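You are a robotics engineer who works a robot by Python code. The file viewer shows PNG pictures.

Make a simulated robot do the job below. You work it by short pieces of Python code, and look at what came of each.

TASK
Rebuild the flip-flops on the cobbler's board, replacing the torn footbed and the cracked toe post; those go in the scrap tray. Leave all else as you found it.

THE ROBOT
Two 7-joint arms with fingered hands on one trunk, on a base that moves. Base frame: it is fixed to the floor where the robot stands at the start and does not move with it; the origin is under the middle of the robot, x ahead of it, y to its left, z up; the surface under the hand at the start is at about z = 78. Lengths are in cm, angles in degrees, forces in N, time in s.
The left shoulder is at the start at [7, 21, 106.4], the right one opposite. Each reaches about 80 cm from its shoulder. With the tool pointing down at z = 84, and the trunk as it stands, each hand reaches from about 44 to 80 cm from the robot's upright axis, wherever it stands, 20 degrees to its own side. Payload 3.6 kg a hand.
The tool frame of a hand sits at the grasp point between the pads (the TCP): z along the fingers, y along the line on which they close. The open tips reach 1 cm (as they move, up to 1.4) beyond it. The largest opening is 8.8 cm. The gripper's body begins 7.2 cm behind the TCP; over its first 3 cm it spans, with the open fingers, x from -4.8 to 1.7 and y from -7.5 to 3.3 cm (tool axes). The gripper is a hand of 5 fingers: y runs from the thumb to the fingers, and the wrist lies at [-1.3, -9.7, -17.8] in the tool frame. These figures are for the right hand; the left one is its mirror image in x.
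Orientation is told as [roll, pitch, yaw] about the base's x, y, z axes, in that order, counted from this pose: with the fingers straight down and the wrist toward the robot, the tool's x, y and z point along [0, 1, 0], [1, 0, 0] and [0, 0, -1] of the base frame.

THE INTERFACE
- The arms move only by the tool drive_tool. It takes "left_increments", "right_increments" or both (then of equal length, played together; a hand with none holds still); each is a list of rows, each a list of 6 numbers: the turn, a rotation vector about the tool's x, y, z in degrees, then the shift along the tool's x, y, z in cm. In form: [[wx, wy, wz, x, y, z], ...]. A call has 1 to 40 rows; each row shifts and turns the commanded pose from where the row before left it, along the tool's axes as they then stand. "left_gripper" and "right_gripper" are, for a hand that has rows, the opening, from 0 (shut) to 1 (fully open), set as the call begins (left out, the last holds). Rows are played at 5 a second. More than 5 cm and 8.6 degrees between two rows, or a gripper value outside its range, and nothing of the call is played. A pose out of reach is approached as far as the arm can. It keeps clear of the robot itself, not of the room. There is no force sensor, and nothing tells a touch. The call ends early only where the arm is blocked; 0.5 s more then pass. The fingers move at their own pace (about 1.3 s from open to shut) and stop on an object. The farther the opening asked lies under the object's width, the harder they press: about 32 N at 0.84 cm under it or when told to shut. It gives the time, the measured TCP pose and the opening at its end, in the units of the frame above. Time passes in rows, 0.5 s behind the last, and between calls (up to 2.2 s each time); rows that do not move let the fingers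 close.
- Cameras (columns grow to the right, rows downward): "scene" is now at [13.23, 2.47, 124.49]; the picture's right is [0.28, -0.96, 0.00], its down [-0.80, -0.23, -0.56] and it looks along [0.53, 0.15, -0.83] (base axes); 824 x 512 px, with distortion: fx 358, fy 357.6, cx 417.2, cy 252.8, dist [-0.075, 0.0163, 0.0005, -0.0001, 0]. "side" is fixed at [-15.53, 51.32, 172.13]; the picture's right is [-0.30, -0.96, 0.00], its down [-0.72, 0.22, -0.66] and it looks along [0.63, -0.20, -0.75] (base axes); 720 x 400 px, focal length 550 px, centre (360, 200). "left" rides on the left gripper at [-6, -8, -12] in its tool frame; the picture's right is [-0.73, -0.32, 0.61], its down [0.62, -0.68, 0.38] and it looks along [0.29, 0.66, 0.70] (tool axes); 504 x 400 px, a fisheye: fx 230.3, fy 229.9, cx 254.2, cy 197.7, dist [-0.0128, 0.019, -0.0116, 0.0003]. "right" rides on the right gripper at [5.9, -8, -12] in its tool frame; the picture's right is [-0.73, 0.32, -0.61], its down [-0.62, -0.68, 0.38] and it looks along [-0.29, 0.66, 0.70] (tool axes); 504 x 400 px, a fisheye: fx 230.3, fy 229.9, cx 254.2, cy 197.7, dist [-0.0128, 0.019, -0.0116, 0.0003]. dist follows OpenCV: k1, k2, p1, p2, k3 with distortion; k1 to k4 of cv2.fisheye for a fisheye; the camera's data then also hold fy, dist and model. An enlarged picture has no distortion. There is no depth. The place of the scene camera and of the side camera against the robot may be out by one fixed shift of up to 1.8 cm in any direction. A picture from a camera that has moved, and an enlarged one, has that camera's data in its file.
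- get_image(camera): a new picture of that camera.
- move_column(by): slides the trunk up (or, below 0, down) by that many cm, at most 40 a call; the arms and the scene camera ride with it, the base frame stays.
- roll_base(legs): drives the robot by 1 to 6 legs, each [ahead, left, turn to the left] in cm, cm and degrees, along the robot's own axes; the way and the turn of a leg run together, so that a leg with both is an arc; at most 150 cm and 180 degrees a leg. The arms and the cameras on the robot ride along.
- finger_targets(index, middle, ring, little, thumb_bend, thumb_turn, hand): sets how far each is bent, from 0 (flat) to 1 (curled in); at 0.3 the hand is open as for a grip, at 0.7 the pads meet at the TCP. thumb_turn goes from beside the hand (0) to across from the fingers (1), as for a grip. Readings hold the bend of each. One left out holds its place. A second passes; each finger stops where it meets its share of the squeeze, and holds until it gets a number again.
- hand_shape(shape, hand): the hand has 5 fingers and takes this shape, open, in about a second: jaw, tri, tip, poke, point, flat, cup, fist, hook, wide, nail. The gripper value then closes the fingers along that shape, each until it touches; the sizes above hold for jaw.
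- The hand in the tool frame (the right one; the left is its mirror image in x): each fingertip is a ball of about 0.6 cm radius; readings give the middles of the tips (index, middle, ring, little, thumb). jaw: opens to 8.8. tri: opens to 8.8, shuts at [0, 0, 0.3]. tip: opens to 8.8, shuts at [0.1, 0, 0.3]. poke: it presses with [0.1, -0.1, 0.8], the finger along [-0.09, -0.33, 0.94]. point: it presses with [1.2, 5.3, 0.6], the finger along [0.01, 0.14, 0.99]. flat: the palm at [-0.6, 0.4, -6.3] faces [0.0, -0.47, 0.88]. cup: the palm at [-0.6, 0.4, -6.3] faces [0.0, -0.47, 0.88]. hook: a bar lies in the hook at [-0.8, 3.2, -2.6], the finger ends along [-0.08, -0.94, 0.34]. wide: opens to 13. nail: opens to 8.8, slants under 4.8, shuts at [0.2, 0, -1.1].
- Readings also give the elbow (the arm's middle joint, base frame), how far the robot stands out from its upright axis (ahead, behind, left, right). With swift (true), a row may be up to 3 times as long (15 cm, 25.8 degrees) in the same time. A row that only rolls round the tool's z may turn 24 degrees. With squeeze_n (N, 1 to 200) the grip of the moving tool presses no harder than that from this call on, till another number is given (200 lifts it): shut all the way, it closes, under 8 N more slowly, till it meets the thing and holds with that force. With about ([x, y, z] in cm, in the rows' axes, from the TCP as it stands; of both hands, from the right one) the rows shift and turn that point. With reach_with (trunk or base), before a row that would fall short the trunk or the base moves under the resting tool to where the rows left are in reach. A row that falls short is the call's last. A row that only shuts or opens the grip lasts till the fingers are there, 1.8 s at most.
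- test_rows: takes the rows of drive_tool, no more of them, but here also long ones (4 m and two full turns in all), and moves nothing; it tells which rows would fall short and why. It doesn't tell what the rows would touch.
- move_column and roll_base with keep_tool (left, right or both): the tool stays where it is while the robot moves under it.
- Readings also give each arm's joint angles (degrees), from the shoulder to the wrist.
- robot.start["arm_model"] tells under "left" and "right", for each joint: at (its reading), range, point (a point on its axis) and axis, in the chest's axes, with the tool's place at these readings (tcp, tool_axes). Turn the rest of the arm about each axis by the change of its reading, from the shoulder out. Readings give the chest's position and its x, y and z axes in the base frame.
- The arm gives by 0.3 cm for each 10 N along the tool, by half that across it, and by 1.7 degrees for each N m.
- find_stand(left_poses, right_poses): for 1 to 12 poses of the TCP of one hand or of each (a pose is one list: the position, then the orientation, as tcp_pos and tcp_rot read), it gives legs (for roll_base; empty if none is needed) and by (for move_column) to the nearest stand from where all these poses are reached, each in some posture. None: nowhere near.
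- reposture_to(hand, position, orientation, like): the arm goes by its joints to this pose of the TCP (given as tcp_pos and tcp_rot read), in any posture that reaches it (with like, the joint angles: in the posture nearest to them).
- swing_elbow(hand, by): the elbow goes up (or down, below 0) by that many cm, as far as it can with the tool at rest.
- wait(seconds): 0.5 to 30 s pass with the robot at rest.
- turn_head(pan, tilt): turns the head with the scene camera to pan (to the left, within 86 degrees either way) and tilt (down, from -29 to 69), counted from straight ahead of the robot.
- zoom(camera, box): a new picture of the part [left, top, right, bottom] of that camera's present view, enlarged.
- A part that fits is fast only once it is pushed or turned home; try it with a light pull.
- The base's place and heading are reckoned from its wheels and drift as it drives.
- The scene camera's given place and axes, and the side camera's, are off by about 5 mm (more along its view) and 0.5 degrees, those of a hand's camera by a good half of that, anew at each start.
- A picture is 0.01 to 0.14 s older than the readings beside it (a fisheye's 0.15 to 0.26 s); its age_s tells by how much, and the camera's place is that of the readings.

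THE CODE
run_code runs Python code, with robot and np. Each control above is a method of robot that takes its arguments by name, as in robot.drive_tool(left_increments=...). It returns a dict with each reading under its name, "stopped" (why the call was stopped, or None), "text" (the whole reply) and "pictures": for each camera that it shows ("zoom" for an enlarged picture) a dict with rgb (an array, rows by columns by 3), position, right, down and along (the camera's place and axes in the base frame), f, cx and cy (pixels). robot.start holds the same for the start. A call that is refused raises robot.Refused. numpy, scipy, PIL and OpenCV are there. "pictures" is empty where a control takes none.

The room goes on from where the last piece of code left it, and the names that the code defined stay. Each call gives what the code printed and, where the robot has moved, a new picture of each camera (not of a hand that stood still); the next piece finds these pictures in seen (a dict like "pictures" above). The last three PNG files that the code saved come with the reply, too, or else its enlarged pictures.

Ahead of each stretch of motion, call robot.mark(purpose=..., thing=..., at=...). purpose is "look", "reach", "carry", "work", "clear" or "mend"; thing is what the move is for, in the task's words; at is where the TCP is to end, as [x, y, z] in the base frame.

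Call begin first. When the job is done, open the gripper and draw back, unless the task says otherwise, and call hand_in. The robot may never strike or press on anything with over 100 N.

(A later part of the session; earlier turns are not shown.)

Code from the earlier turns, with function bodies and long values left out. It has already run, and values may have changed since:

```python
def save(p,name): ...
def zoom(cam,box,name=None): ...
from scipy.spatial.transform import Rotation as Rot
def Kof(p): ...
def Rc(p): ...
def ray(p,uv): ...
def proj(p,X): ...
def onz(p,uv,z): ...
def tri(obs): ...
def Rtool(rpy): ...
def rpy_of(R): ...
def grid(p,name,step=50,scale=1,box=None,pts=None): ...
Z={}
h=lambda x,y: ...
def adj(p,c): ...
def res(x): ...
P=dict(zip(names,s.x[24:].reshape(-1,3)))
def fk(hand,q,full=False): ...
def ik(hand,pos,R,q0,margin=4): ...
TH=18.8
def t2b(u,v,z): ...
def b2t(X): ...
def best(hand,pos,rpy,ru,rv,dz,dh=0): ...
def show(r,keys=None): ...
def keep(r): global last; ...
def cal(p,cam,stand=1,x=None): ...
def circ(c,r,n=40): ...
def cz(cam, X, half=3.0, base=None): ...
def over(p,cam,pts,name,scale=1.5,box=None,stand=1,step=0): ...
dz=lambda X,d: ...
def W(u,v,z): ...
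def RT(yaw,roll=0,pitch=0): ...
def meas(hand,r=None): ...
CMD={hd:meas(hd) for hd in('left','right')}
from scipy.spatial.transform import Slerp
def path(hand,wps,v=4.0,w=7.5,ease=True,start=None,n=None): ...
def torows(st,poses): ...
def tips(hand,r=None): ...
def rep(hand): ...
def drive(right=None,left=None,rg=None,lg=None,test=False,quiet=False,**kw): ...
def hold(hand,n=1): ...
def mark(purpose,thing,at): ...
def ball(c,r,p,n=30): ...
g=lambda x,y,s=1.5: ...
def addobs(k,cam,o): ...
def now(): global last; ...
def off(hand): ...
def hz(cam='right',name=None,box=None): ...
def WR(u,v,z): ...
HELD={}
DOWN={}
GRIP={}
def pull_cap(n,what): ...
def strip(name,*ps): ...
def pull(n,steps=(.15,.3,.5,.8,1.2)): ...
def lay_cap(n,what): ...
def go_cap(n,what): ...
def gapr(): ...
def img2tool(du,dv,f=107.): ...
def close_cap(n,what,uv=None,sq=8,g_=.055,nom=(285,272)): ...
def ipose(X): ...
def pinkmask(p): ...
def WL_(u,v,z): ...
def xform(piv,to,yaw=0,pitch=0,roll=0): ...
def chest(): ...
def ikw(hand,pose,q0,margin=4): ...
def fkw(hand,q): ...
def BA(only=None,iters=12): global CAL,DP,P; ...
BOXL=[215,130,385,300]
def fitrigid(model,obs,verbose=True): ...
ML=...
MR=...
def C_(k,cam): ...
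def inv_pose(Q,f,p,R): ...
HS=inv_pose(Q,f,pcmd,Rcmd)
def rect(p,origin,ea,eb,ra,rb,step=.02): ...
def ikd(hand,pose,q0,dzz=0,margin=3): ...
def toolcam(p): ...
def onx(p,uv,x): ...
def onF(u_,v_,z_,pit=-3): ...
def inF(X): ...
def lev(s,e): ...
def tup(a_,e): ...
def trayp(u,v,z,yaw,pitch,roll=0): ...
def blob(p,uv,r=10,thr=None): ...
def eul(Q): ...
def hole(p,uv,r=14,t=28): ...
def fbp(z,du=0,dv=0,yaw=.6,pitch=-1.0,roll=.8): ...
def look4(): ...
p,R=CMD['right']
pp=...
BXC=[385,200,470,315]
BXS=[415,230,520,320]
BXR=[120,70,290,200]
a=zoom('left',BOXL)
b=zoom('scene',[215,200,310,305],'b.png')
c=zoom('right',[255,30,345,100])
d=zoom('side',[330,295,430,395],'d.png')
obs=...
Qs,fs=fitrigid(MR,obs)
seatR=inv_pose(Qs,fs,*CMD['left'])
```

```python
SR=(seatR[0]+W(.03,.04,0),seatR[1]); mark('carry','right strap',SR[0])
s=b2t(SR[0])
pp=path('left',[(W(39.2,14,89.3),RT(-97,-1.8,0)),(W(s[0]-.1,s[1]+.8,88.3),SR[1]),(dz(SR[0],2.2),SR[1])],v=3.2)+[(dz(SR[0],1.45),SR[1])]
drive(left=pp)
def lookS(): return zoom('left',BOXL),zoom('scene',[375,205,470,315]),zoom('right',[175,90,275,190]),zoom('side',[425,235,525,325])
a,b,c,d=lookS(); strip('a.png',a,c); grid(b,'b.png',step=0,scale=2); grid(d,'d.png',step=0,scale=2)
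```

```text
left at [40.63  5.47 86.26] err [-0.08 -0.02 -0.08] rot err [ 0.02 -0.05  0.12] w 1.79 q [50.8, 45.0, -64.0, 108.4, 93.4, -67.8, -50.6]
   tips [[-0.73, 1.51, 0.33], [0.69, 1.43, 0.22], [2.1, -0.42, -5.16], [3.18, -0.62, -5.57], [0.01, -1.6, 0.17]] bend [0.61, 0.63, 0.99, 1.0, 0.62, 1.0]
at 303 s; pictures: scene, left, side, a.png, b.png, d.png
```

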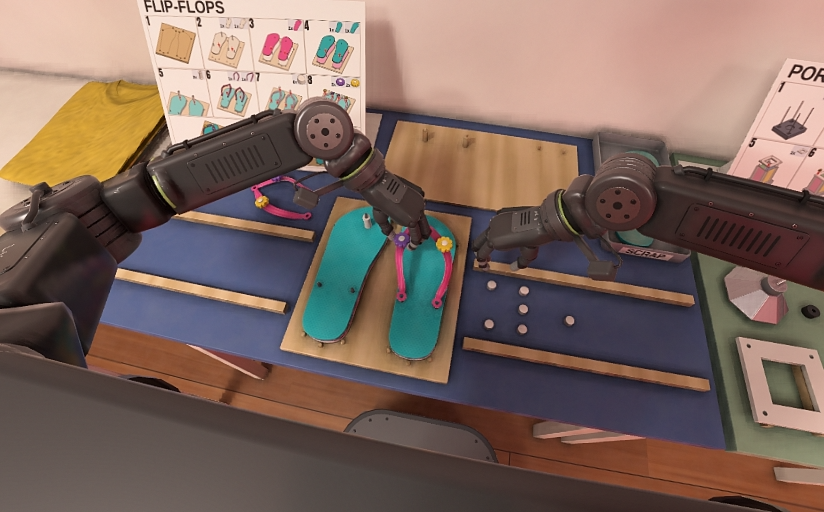

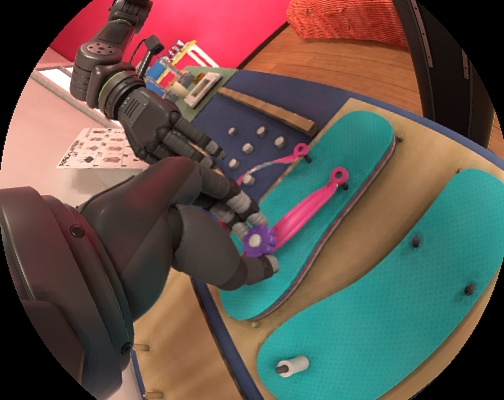

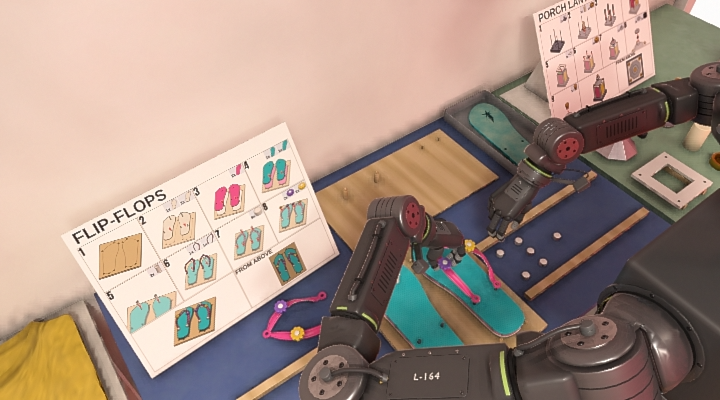

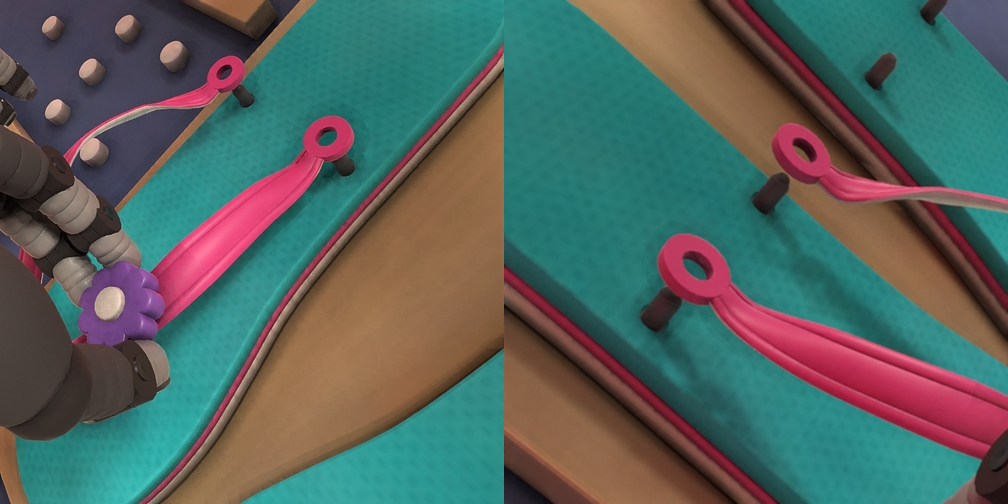

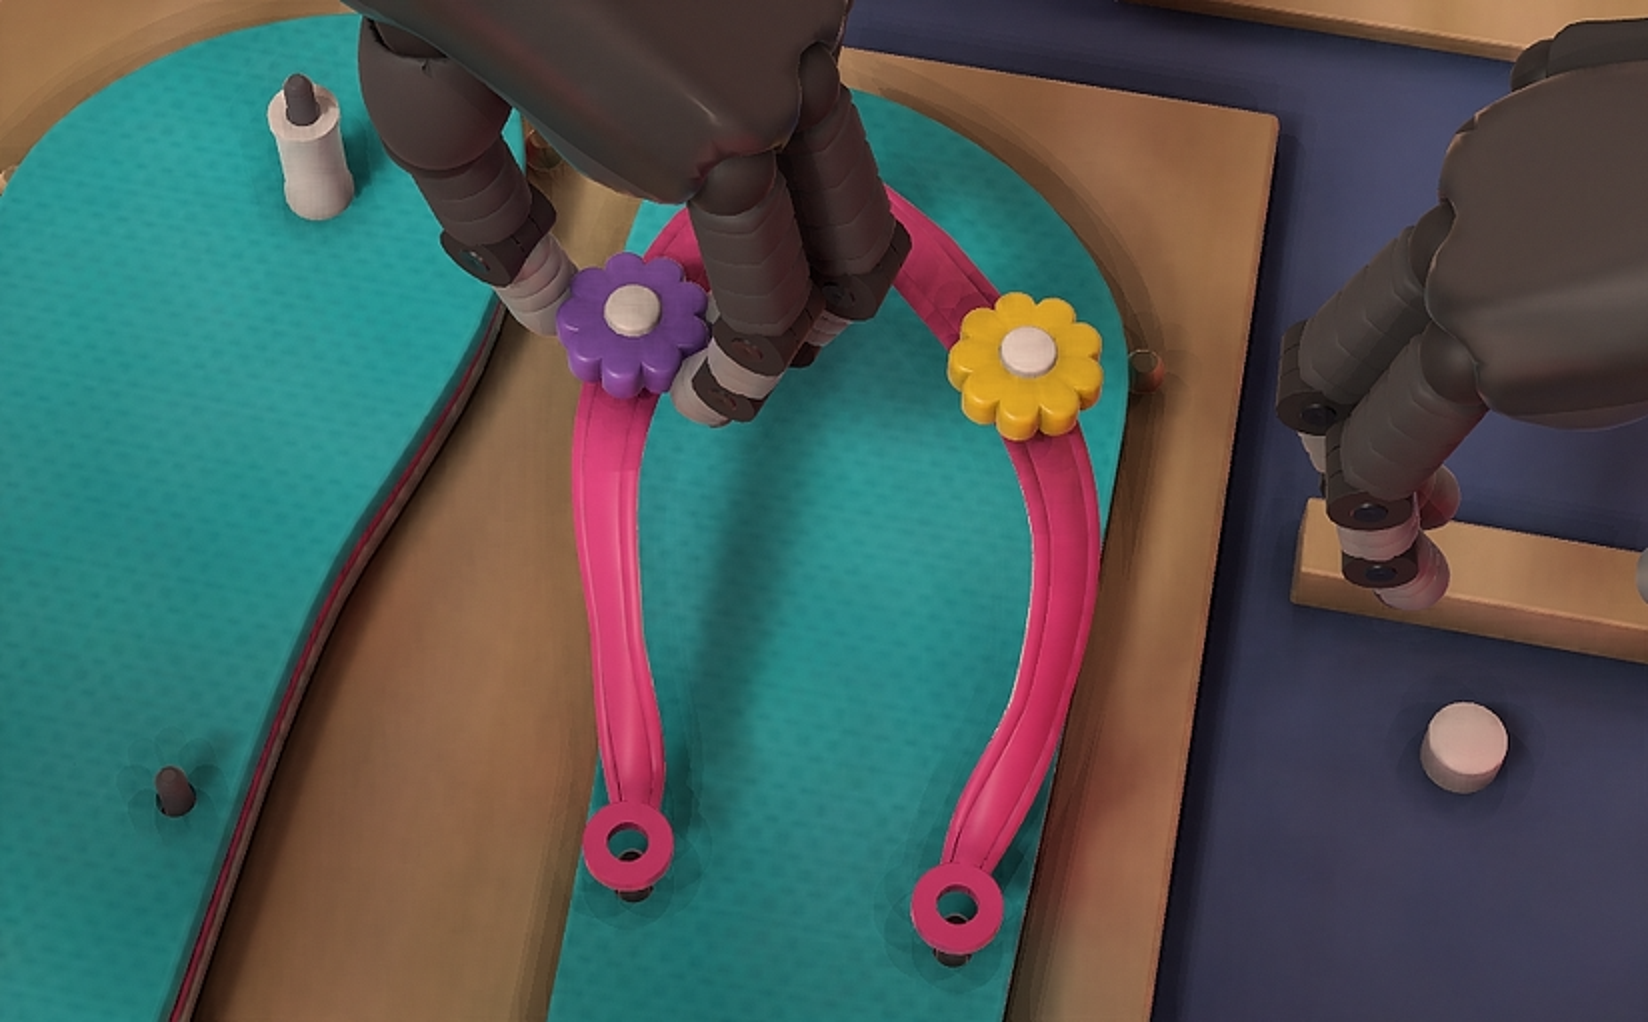

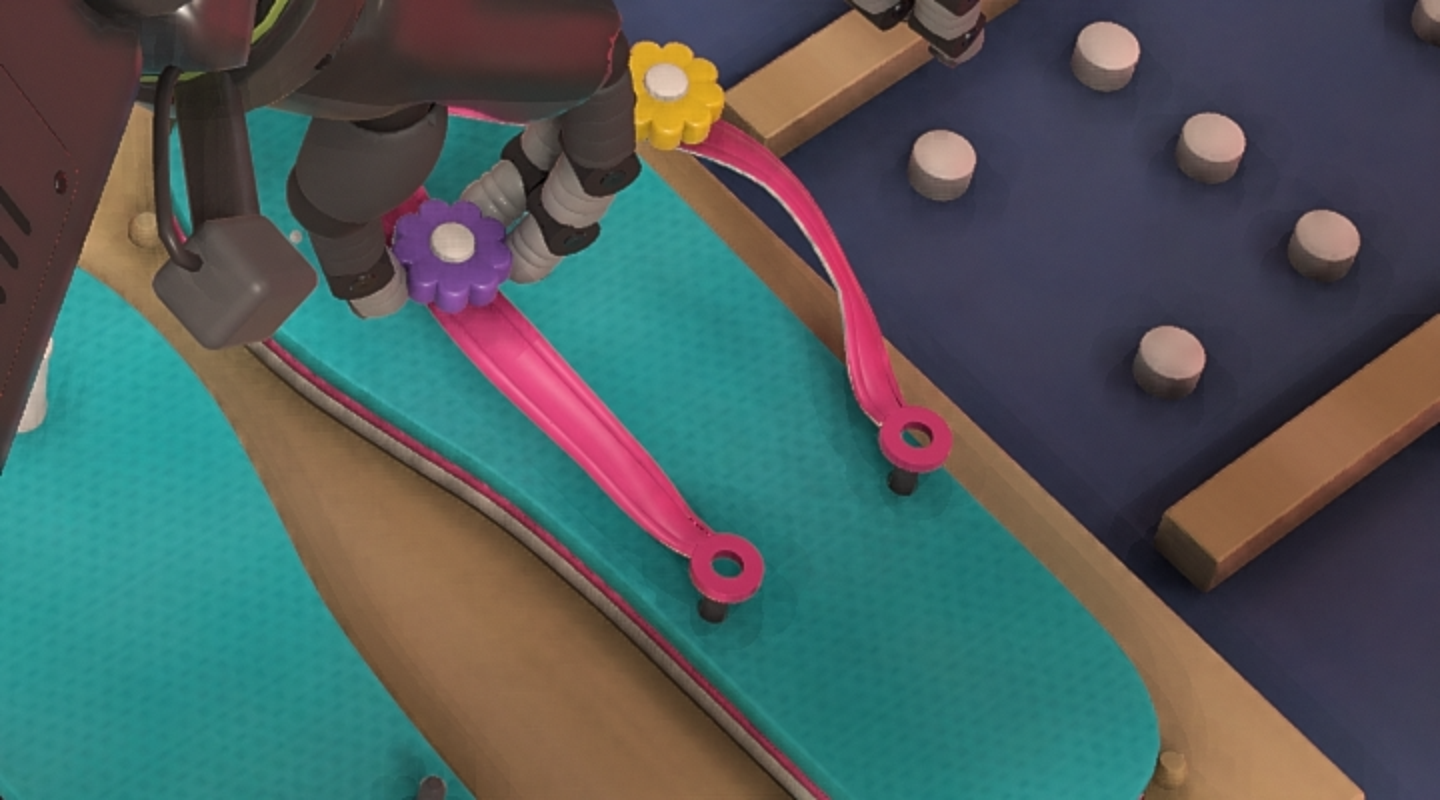

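```python
obs=[(cal(b,'scene'),dict(ei=h(628,843),eo=h(957.5,905),fy=h(1029,350),fp=h(632,308))),
(cal(a,'left'),dict(ei=(327.5,136.5),eo=(225,73),fp=(109,301))),
(cal(c,'right'),dict(ei=(300,150),eo=(193,266))),
(cal(d,'side'),dict(ei=h(728,564),eo=h(917,434),fp=h(453,241),fy=h(666,80)))]
Qs,fs=fitrigid(MR,obs); print(eul(Qs))
for n in('eo','ei','fp','fy'): X,e=tri([(p,o[n]) for p,o in obs if n in o]); print(n,b2t(X),b2t(X-MR[n]),e)
# pin feet in the same pictures
print('foot o',b2t(tri([(cal(a,'left'),(246,99.5)),(cal(c,'right'),(151,319)),(cal(d,'side'),h(903,481)),(cal(b,'scene'),h(952,950))])[0]))
print('foot i',b2t(tri([(cal(a,'left'),(346,167)),(cal(c,'right'),(260,203)),(cal(d,'side'),h(713,609)),(cal(b,'scene'),h(633,886))])[0]))
```

```text
rms 0.113 rot(u,v,z) [0.06 0.71 0.44]
   eo [32.77 -1.41 82.78] moved [0.02 0.07 1.71]
   ei [32.79  4.06 82.78] moved [-0.03  0.07  1.71]
   et [45.48  3.34 85.24] moved [0.01 0.17 1.56]
   fp [40.51  5.46 86.85] moved [0.01 0.13 1.62]
   fy [40.97 -1.08 86.86] moved [0.07 0.13 1.61]
[0.44 0.71 0.06]
eo [32.8  -1.41 82.79] [0.04 0.07 1.72] [0.08 0.13 0.14 0.13]
ei [32.83  4.09 82.85] [0.01 0.1  1.78] [0.1  0.11 0.15 0.11]
fp [40.47  5.45 86.79] [-0.03  0.12  1.55] [0.03 0.06 0.04]
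fy [40.92 -1.11 86.85] [0.01 0.1  1.6 ] [0. 0.]
foot o [32.8  -1.46 80.86]
foot i [32.9   4.06 80.88]
at 303 s; pictures: none, as the robot has not moved
```

```python
ob3=[obs[0],obs[2],obs[3]]
Qs,fs=fitrigid(MR,ob3); print(eul(Qs))
for n in('eo','ei','fp','fy'): X,e=tri([(p,o[n]) for p,o in ob3 if n in o]); print(n,b2t(X),b2t(X-MR[n]),e)
for nm,q in(('o',[(151,319),h(903,481),h(952,950)]),('i',[(260,203),h(713,609),h(633,886)])):
    X,e=tri(list(zip([cal(c,'right'),cal(d,'side'),cal(b,'scene')],q))); print('foot',nm,b2t(X),e)
X,e=tri([(cal(Z['rC'],'scene'),h(781,201)),(cal(Z['rS'],'side'),h(434,148))]); print('toe tip',b2t(X),e)
X,e=tri([(cal(Z['rC'],'scene'),h(598,863)),(cal(Z['rS'],'side'),h(785,630)),(cal(Z['rR'],'right'),h(683,510))]); print('i tip',b2t(X),e)
X,e=tri([(cal(Z['rC'],'scene'),h(908,925)),(cal(Z['rS'],'side'),h(975,503)),(cal(Z['rR'],'right'),h(567,633))]); print('o tip',b2t(X),e)
for nm,pp_ in(('a',a),): 
    pa=cal(pp_,'left'); print(b2t(onz(pa,(246,99.5),80.85)),b2t(onz(pa,(346,167),80.85)),b2t(onz(pa,(225,73),82.7)),b2t(onz(pa,(327.5,136.5),82.7)))
```

```text
rms 0.097 rot(u,v,z) [0.02 1.33 0.43]
   eo [32.74 -1.44 82.89] moved [-0.02  0.05  1.82]
   ei [32.76  4.04 82.89] moved [-0.06  0.05  1.82]
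   et [45.48  3.31 85.2 ] moved [0.01 0.14 1.52]
   fp [40.52  5.43 86.87] moved [0.03 0.1  1.64]
   fy [40.98 -1.1  86.88] moved [0.08 0.11 1.62]
[0.43 1.33 0.02]
eo [32.76 -1.45 82.91] [0.01 0.03 1.84] [0.06 0.13 0.07]
ei [32.81  4.04 82.93] [-0.01  0.05  1.86] [0.08 0.15 0.08]
fp [40.45  5.45 86.87] [-0.05  0.11  1.63] [0. 0.]
fy [40.92 -1.11 86.85] [0.01 0.1  1.6 ] [0. 0.]
foot o [32.76 -1.5  80.97] [0.15 0.08 0.08]
foot i [32.87  4.02 80.97] [0.16 0.08 0.08]
toe tip [45.43  3.16 84.45] [0. 0.]
i tip [32.88  3.99 81.79] [0.06 0.04 0.03]
o tip [32.77 -1.5  81.81] [0.06 0.05 0.03]
[32.87 -1.32 80.85] [32.95  4.18 80.85] [32.83 -1.32 82.7 ] [32.84  4.11 82.7 ]
at 303 s; pictures: none, as the robot has not moved
```

```python
base=CMD['left']; piv=(32.78,1.3,82.8)
def stp(z): return xform(piv,(32.82,1.265,z),-.45,-.9,0)(*base)
drive(left=[stp(z) for z in(82.5,82.2,81.95,81.7,81.45,81.2,81.05)])
a,b,c,d=lookS(); strip('a.png',a,c); grid(b,'b.png',step=0,scale=1.5); grid(d,'d.png',step=0,scale=1.5)
```

```text
left at [40.84  5.41 84.73] err [0.11 0.01 0.01] rot err [ 0.06  0.03 -0.09] w 1.79 q [49.4, 44.6, -64.7, 107.6, 91.7, -66.5, -52.4]
   tips [[-0.73, 1.51, 0.33], [0.69, 1.43, 0.22], [2.1, -0.42, -5.16], [3.18, -0.62, -5.57], [0.01, -1.6, 0.17]] bend [0.62, 0.63, 0.99, 1.0, 0.62, 1.0]
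at 305 s; pictures: scene, left, side, a.png, b.png, d.png
```

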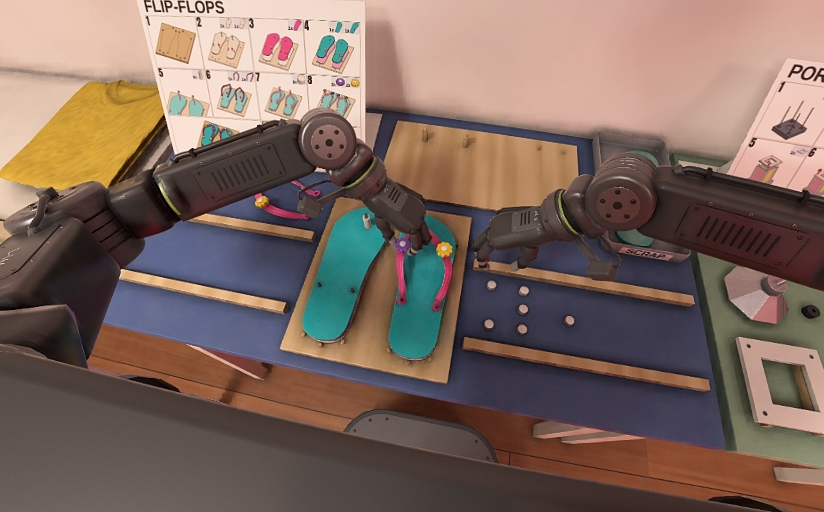

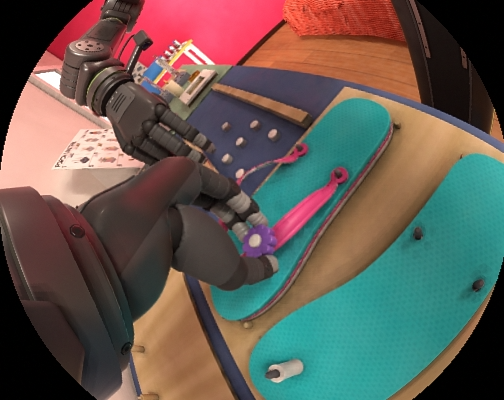

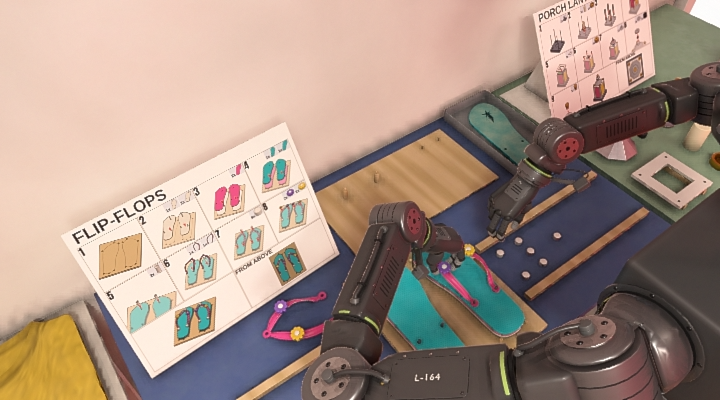

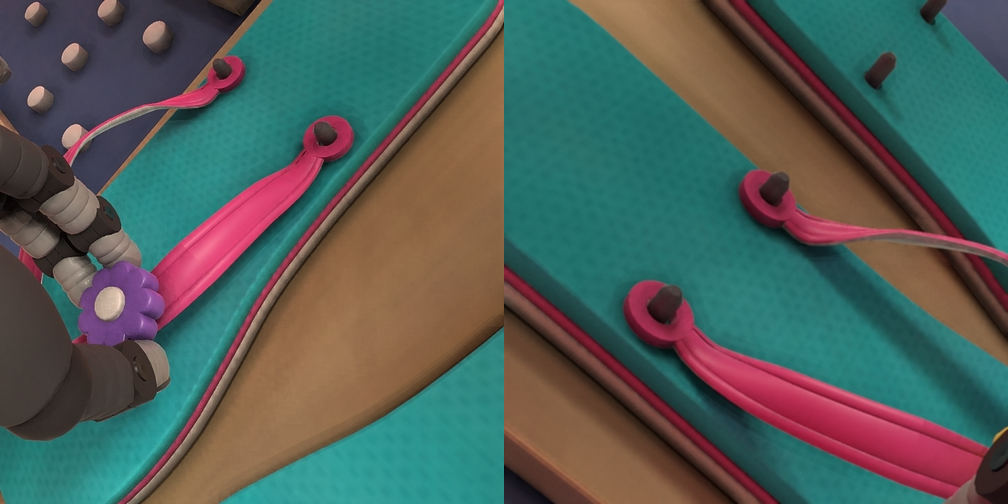

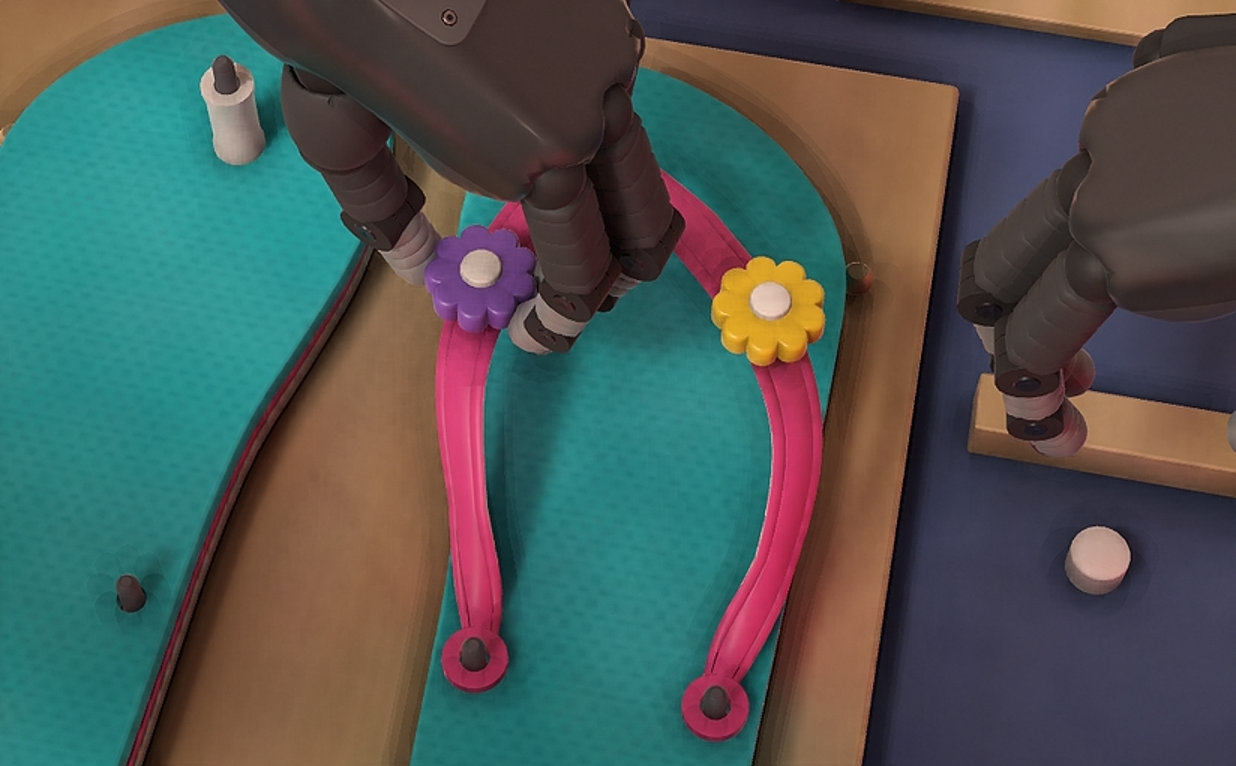

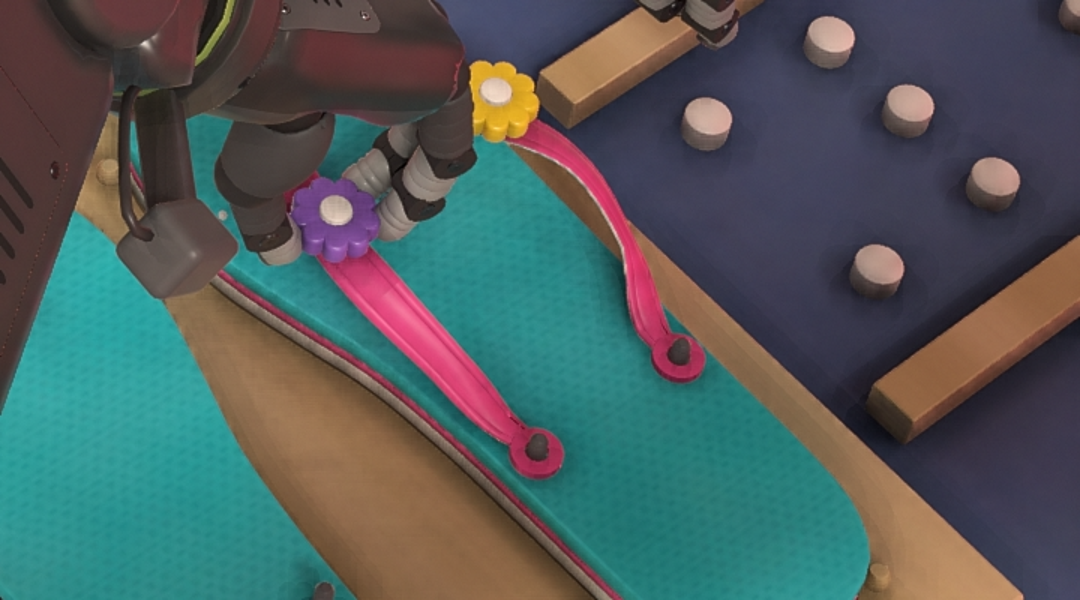

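```python
d=zoom('side',[250,280,350,350],'d.png'); b=zoom('scene',[240,160,330,230],'b.png')
print(b2t(DOWN['Lstrap'][0][0]))
```

```text
[47.24 34.19 80.19]
at 305 s; pictures: d.png, b.png
```

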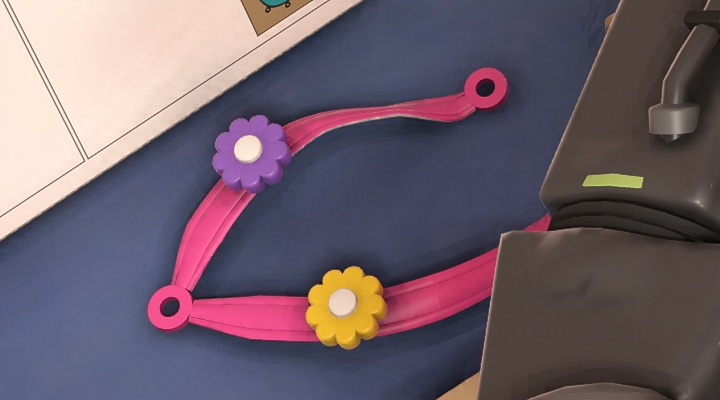

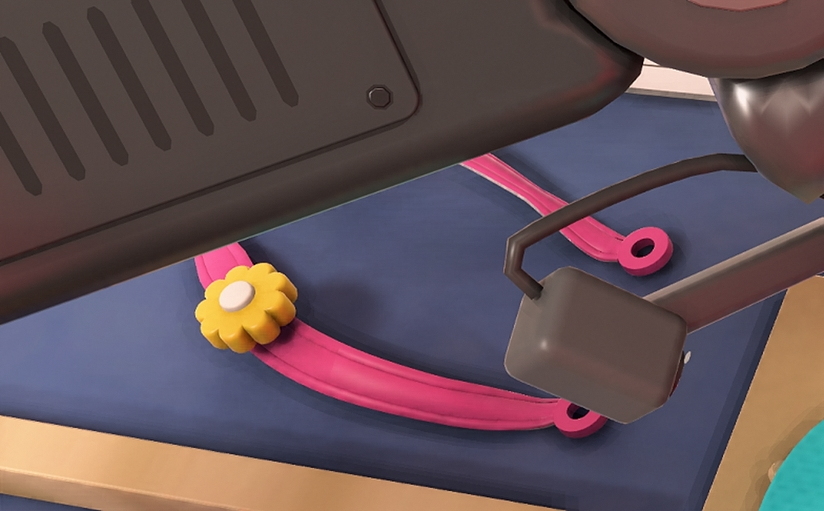

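```python
obsL=[(cal(d,'side'),dict(ei=(485.5,86.5),et=(170,306),fp=(248,148),fy=(342,302))),(cal(b,'scene'),dict(ei=(644,248),eo=(578,412),fy=(236,294))),
(cal(Z['l_nf'],'left'),dict(ei=h(640,239),eo=h(686,277),et=h(512,361),fp=h(529,289),fy=h(563,348)))]
FITX0=np.r_[0,0,1.57,W(12,17,-3)]
Ql,fl=fitrigid(ML,obsL); FITX0=None; print(eul(Ql))
G0=GRIP['Lstrap'][0]; GL=(fl(G0[0]),Ql@G0[1]); print(b2t(GL[0]),rpy_of(GL[1])-[0,0,TH])
p,R=CMD['left']
up=[(p,R),(dz(p,.1),R),(dz(p,.7),R),(dz(p,2),R)]
zt=-GL[1][:,2]
go=path('left',[(W(41,8,88.3),RT(-96)),(W(44.5,24,88.5),RT(-45)),(GL[0]+zt*4,GL[1]),(GL[0]+zt*1.5,GL[1])],start=up[-1],v=4)+[(GL[0]+zt*.5,GL[1]),GL]
print(len(go)); drive(left=up+go,test=True)
```

```text
rms 0.12 rot(u,v,z) [-9.59  9.58 89.72]
   eo [47.01 25.36 78.53] moved [14.24  7.88 -2.54]
   ei [52.52 25.43 78.52] moved [19.68 13.46 -2.55]
   et [51.7  38.31 78.4 ] moved [ 6.25 25.54 -5.28]
   fp [53.84 33.82 80.98] moved [13.32 23.19 -4.27]
   fy [47.27 34.23 80.87] moved [ 6.33 17.03 -4.36]
[90.09 12.2   0.  ]
[47.25 34.22 80.6 ] [-12.02  -2.1   -9.68]
17
every row is in reach
left fingertips at the last pose, as now bent (base frame): [[35.3, 47.1, 80.5], [35.0, 48.5, 80.2], [32.7, 50.7, 85.2], [32.3, 51.7, 85.4], [32.1, 47.3, 80.2]]
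at 305 s; pictures: scene, side
```

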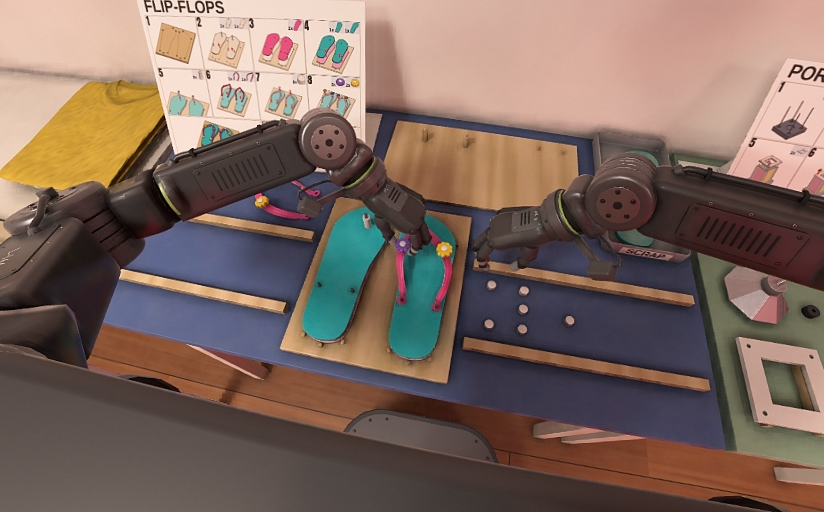

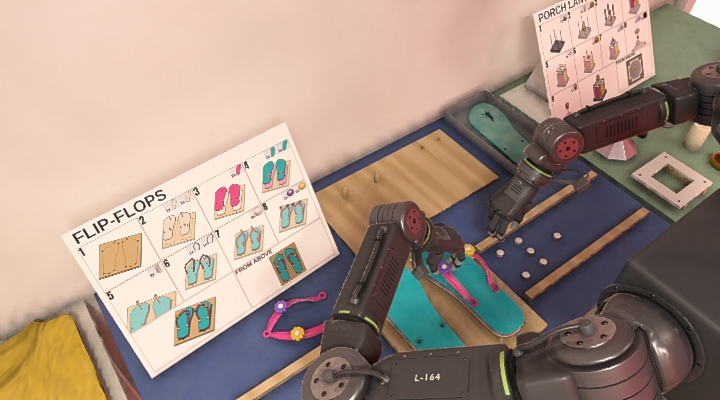

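```python
print(b2t(DOWN['Lstrap'][1]['left_tcp_pos']))
GL=(dz(GL[0],-.22),GL[1])
mark('clear','right strap',dz(p,2))
drive(left=up,lg=.44,quiet=True)
mark('reach','left strap',GL[0])
go=path('left',[(W(41,8,88.3),RT(-96)),(W(44.5,24,88.5),RT(-45)),(GL[0]+zt*4,GL[1]),(GL[0]+zt*1.5,GL[1])],v=4)+[(GL[0]+zt*.5,GL[1]),GL]
drive(left=go)
a=zoom('left',BOXL); strip('a.png',a,GRIP['Rstrap'][2]); b=zoom('scene',[345,195,470,315],'b.png'); c=cz('right',W(47.3,34.2,80.5),5); save(c,'c.png')
```

```text
[47.13 34.3  80.27]
left at [47.28 34.28 80.29] err [ 0.03  0.06 -0.09] rot err [-0.16  0.13 -0.02] w 3.75 q [33.4, 78.1, -60.8, 99.2, 79.9, -25.0, 11.5]
   tips [[-0.67, 2.44, 0.4], [0.76, 2.5, 0.29], [2.11, -0.63, -4.65], [3.09, -0.72, -5.19], [0.04, -2.6, 0.24]] bend [0.52, 0.53, 0.95, 0.97, 0.54, 1.0]
at 311 s; pictures: scene, left, side, a.png, b.png, c.png
```

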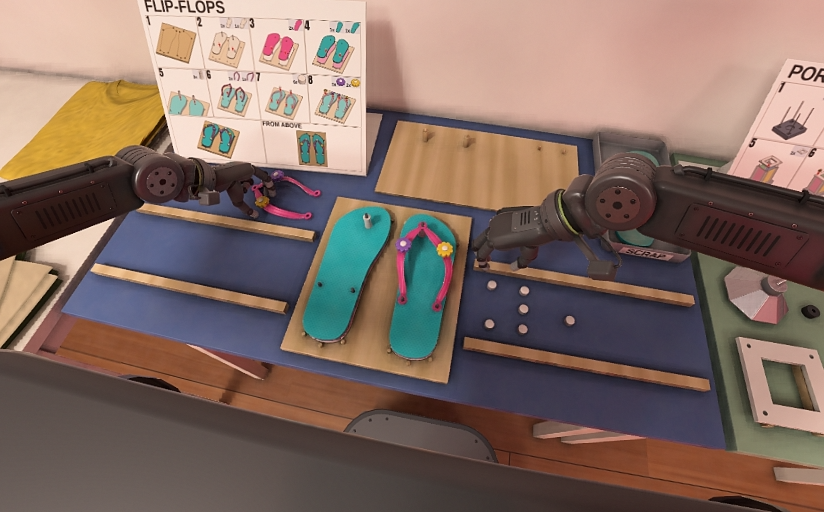

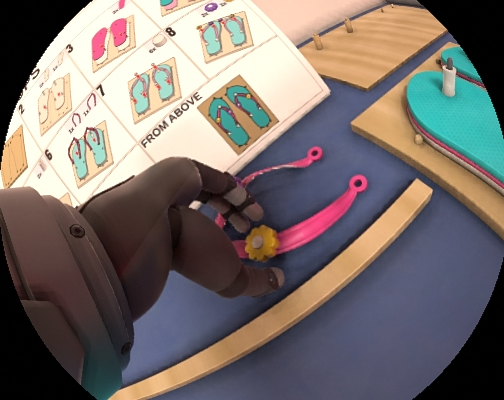

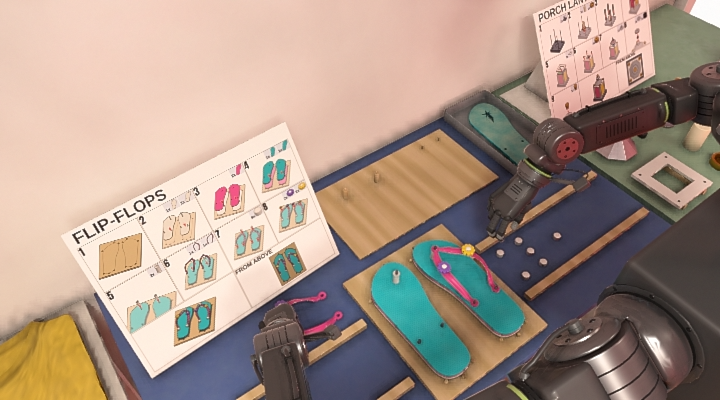

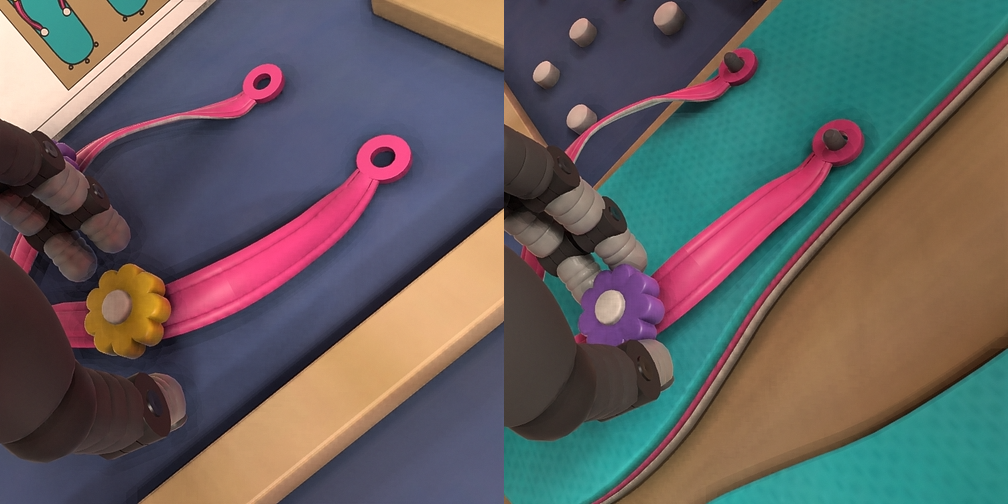

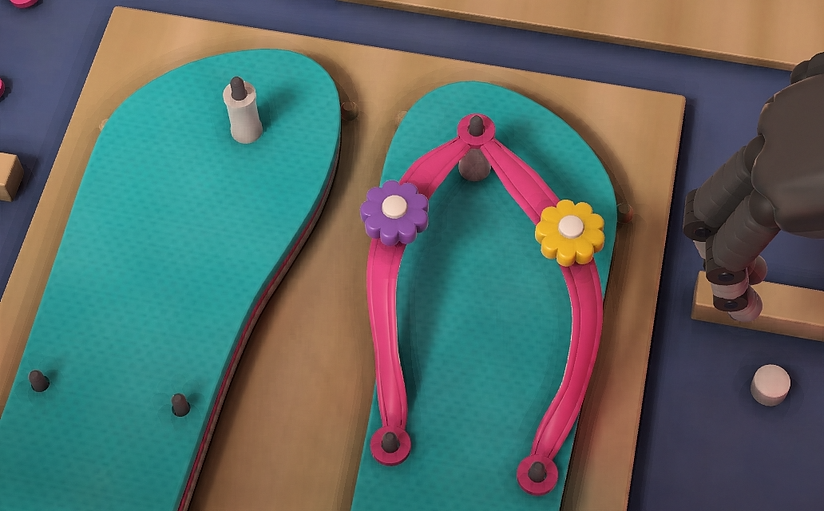

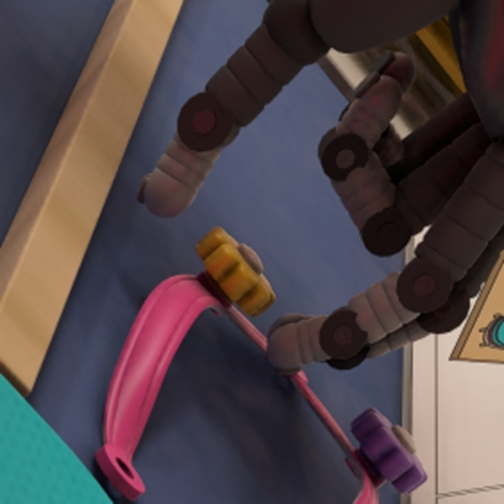

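```python
GL2=(GL[0]+GL[1]@np.array([-.13,-.18,.06]),GL[1])
drive(left=[GL2]*6,lg=.195,squeeze_n=10); g1=zoom('left',BOXL)
mark('carry','left strap',HS[0])
drive(left=[(dz(GL2[0],e),GL2[1]) for e in(.3,.9,1.8,3)],quiet=True); g2=zoom('left',BOXL); strip('a.png',g1,g2)
b=zoom('scene',[235,145,330,225],'b.png'); c=cz('right',W(49,32,82),9); save(c,'c.png')
```

```text
left at [47.13 34.19 80.29] err [ 0.08  0.07 -0.06] rot err [-0.17  0.03 -0.22] w 2.03 q [33.2, 78.4, -60.9, 99.7, 79.3, -24.8, 12.2]
   tips [[-0.7, 1.54, 0.27], [0.69, 1.54, 0.24], [2.19, -0.64, -5.22], [3.03, -0.69, -5.71], [0.08, -1.54, 0.2]] bend [0.62, 0.62, 1.0, 1.0, 0.61, 1.0]
at 314 s; pictures: scene, left, side, a.png, b.png, c.png
```

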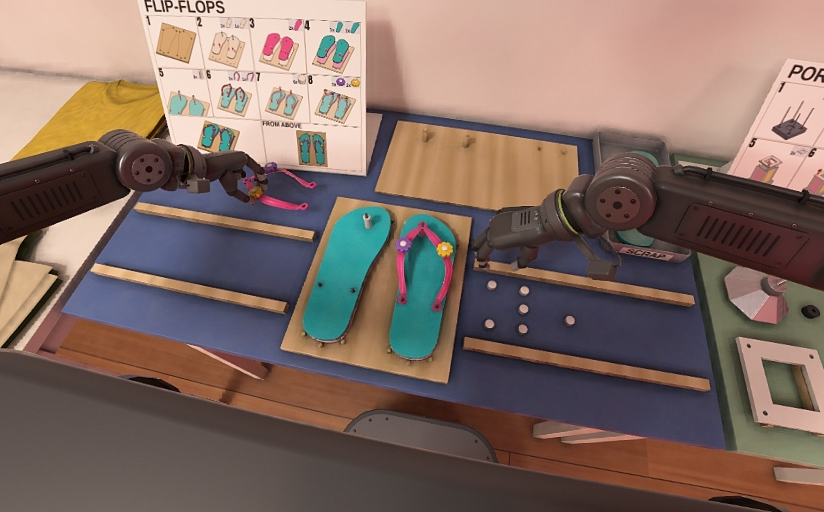

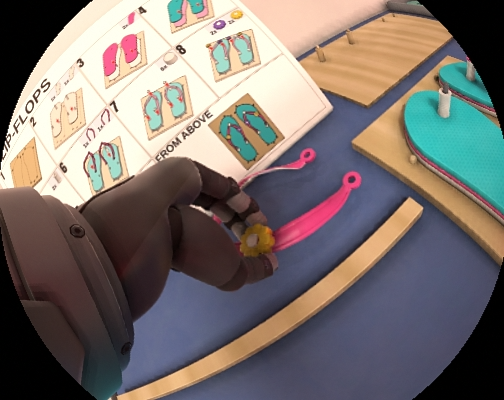

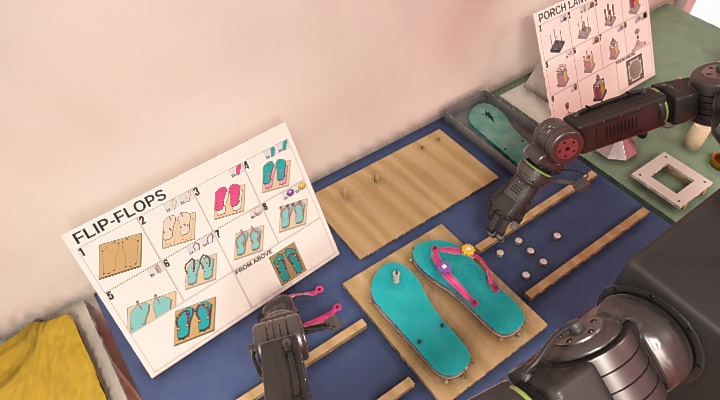

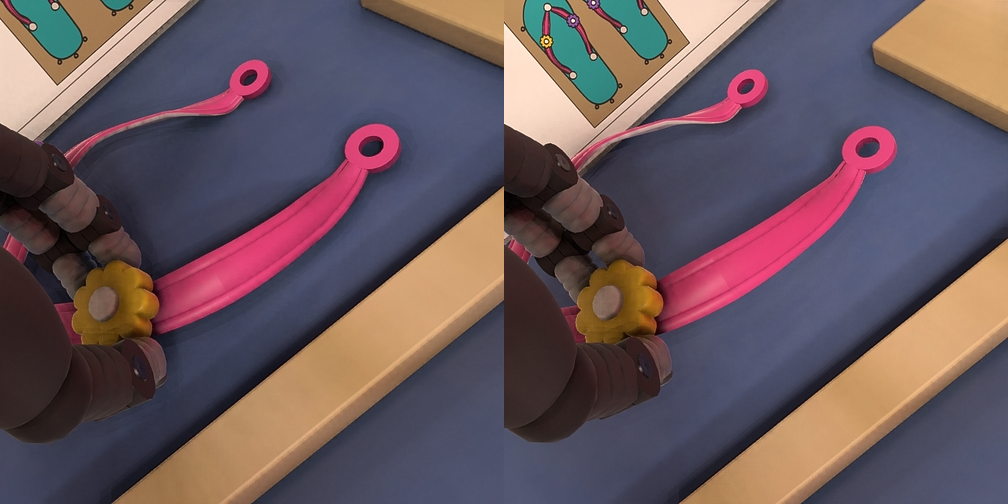

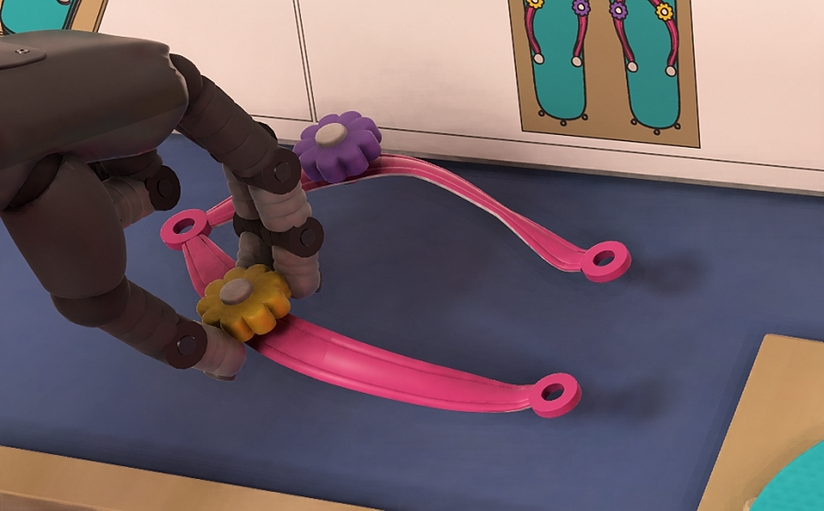

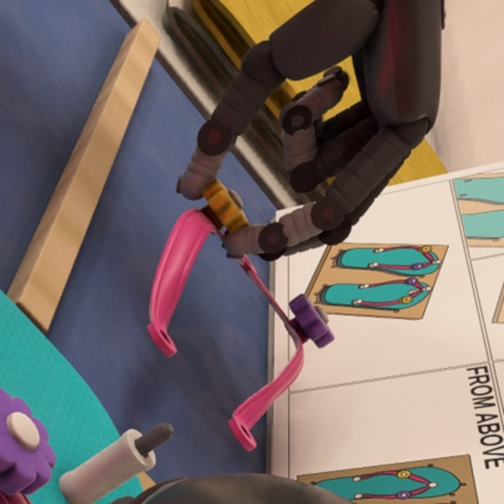

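```python
obs=[(cal(b,'scene'),dict(ei=(605,259),eo=(555,392),et=(185,226),fp=(331,133),fy=(235,290))),(cal(g2,'left'),dict(ei=(243,87),eo=(364,147.5),fy=(103,300))),(cal(c,'right'),dict(ei=(244,433),eo=(162,340)))]
FITX0=np.r_[0,0,1.57,W(12,17,0)]
Ql,fl=fitrigid(ML,obs); FITX0=None; print(eul(Ql))
sl=inv_pose(Ql,fl,*CMD['left']); SL=(sl[0]+W(.04,.06,0),sl[1]); s=b2t(SL[0]); print(s,rpy_of(SL[1])-[0,0,TH])
p,R=CMD['left']; mid=Slerp([0,1],Rot.from_matrix([R,SL[1]]))([.12,.6]).as_matrix()
pp=path('left',[(W(45.8,33,87),mid[0]),(W(42,25,89.3),mid[1]),(W(s[0],s[1]+.6,88.6),SL[1]),(dz(SL[0],2.2),SL[1])],v=3,w=6.5)+[(dz(SL[0],1.5),SL[1])]
inh={n:R.T@(fl(ML[n])-p) for n in ML}
for q,Rq in pp[::2]: print([b2t(q+Rq@inh[n]).round(1).tolist() for n in('eo','ei','et')])
t=drive(left=pp,test=True)
```

```text
rms 0.071 rot(u,v,z) [-5.27 10.57 94.17]
   eo [47.22 25.33 81.27] moved [14.45  7.86  0.2 ]
   ei [52.69 25.8  80.9 ] moved [19.86 13.83 -0.17]
   et [51.   38.58 81.36] moved [ 5.55 25.82 -2.32]
   fp [53.6  34.17 83.61] moved [13.09 23.53 -1.64]
   fy [47.03 34.11 83.94] moved [ 6.09 16.91 -1.29]
[94.78  9.83  3.76]
[41.09 17.2  84.65] [  -1.55   -3.27 -104.64]
[[46.3, 25.1, 82.6], [51.8, 25.2, 82.2], [50.9, 38.1, 82.7]]
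[[43.3, 23.9, 85.2], [48.7, 22.9, 85.0], [50.5, 35.7, 85.6]]
[[40.5, 22.6, 86.0], [45.5, 20.4, 85.9], [50.0, 32.5, 86.8]]
[[37.9, 21.3, 86.4], [42.4, 18.1, 86.4], [49.3, 29.0, 87.5]]
[[35.7, 20.3, 86.5], [39.4, 16.2, 86.5], [48.4, 25.3, 88.0]]
[[34.1, 19.5, 86.2], [36.8, 14.8, 86.3], [47.5, 21.7, 88.1]]
[[33.2, 18.8, 85.9], [34.8, 13.5, 85.9], [46.7, 18.1, 88.1]]
[[32.8, 18.2, 85.3], [33.4, 12.8, 85.3], [45.9, 14.6, 87.8]]
[[32.8, 17.5, 83.3], [32.9, 12.0, 83.3], [45.5, 12.8, 85.9]]
every row is in reach
left fingertips at the last pose, as now bent (base frame): [[32.8, 28.1, 85.9], [34.2, 28.3, 86.0], [35.6, 30.4, 91.5], [36.6, 30.6, 91.9], [33.3, 30.7, 85.9]]
at 314 s; pictures: scene, side
```

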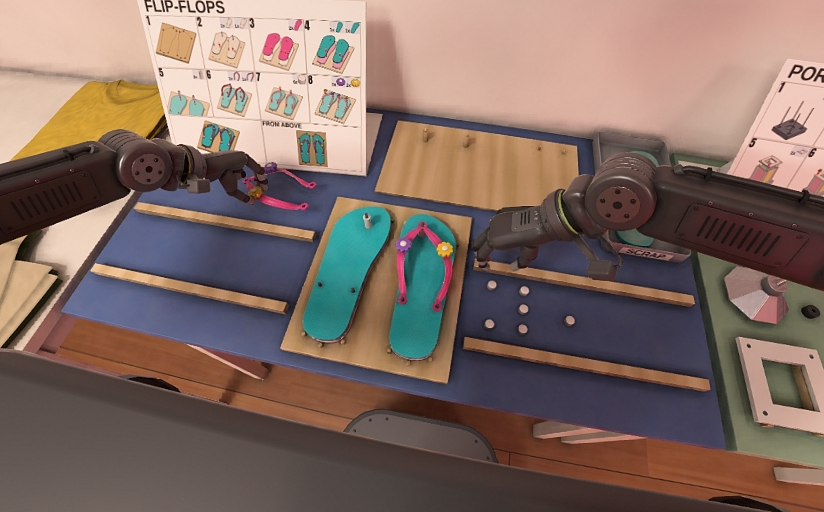

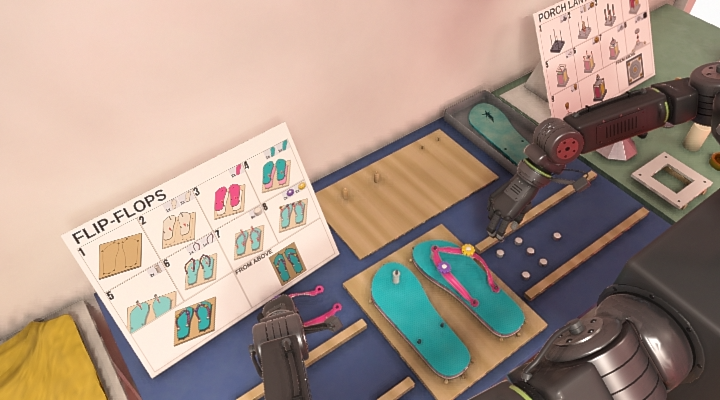

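```python
def lookL(): return zoom('left',BOXL),zoom('scene',[305,195,420,305]),zoom('right',[225,65,335,175]),zoom('side',[375,255,475,355])
REF=lookL()
pp[-1]=(dz(SL[0],1.65),SL[1])
drive(left=pp)
a,b,c,d=lookL(); strip('a.png',a,c,REF[2]); grid(b,'b.png',step=0,scale=2); grid(d,'d.png',step=0,scale=2)
```

```text
left at [41.21 17.09 86.32] err [ 0.11 -0.11  0.02] rot err [-0.16  0.3  -0.18] w 1.66 q [52.7, 59.5, -65.5, 102.4, 109.6, -72.1, -72.8]
   tips [[-0.76, 1.42, 0.25], [0.77, 1.41, 0.2], [2.08, -0.62, -4.82], [3.02, -0.65, -5.26], [0.0, -1.57, 0.26]] bend [0.63, 0.63, 0.96, 0.97, 0.62, 1.0]
at 318 s; pictures: scene, left, side, a.png, b.png, d.png
```

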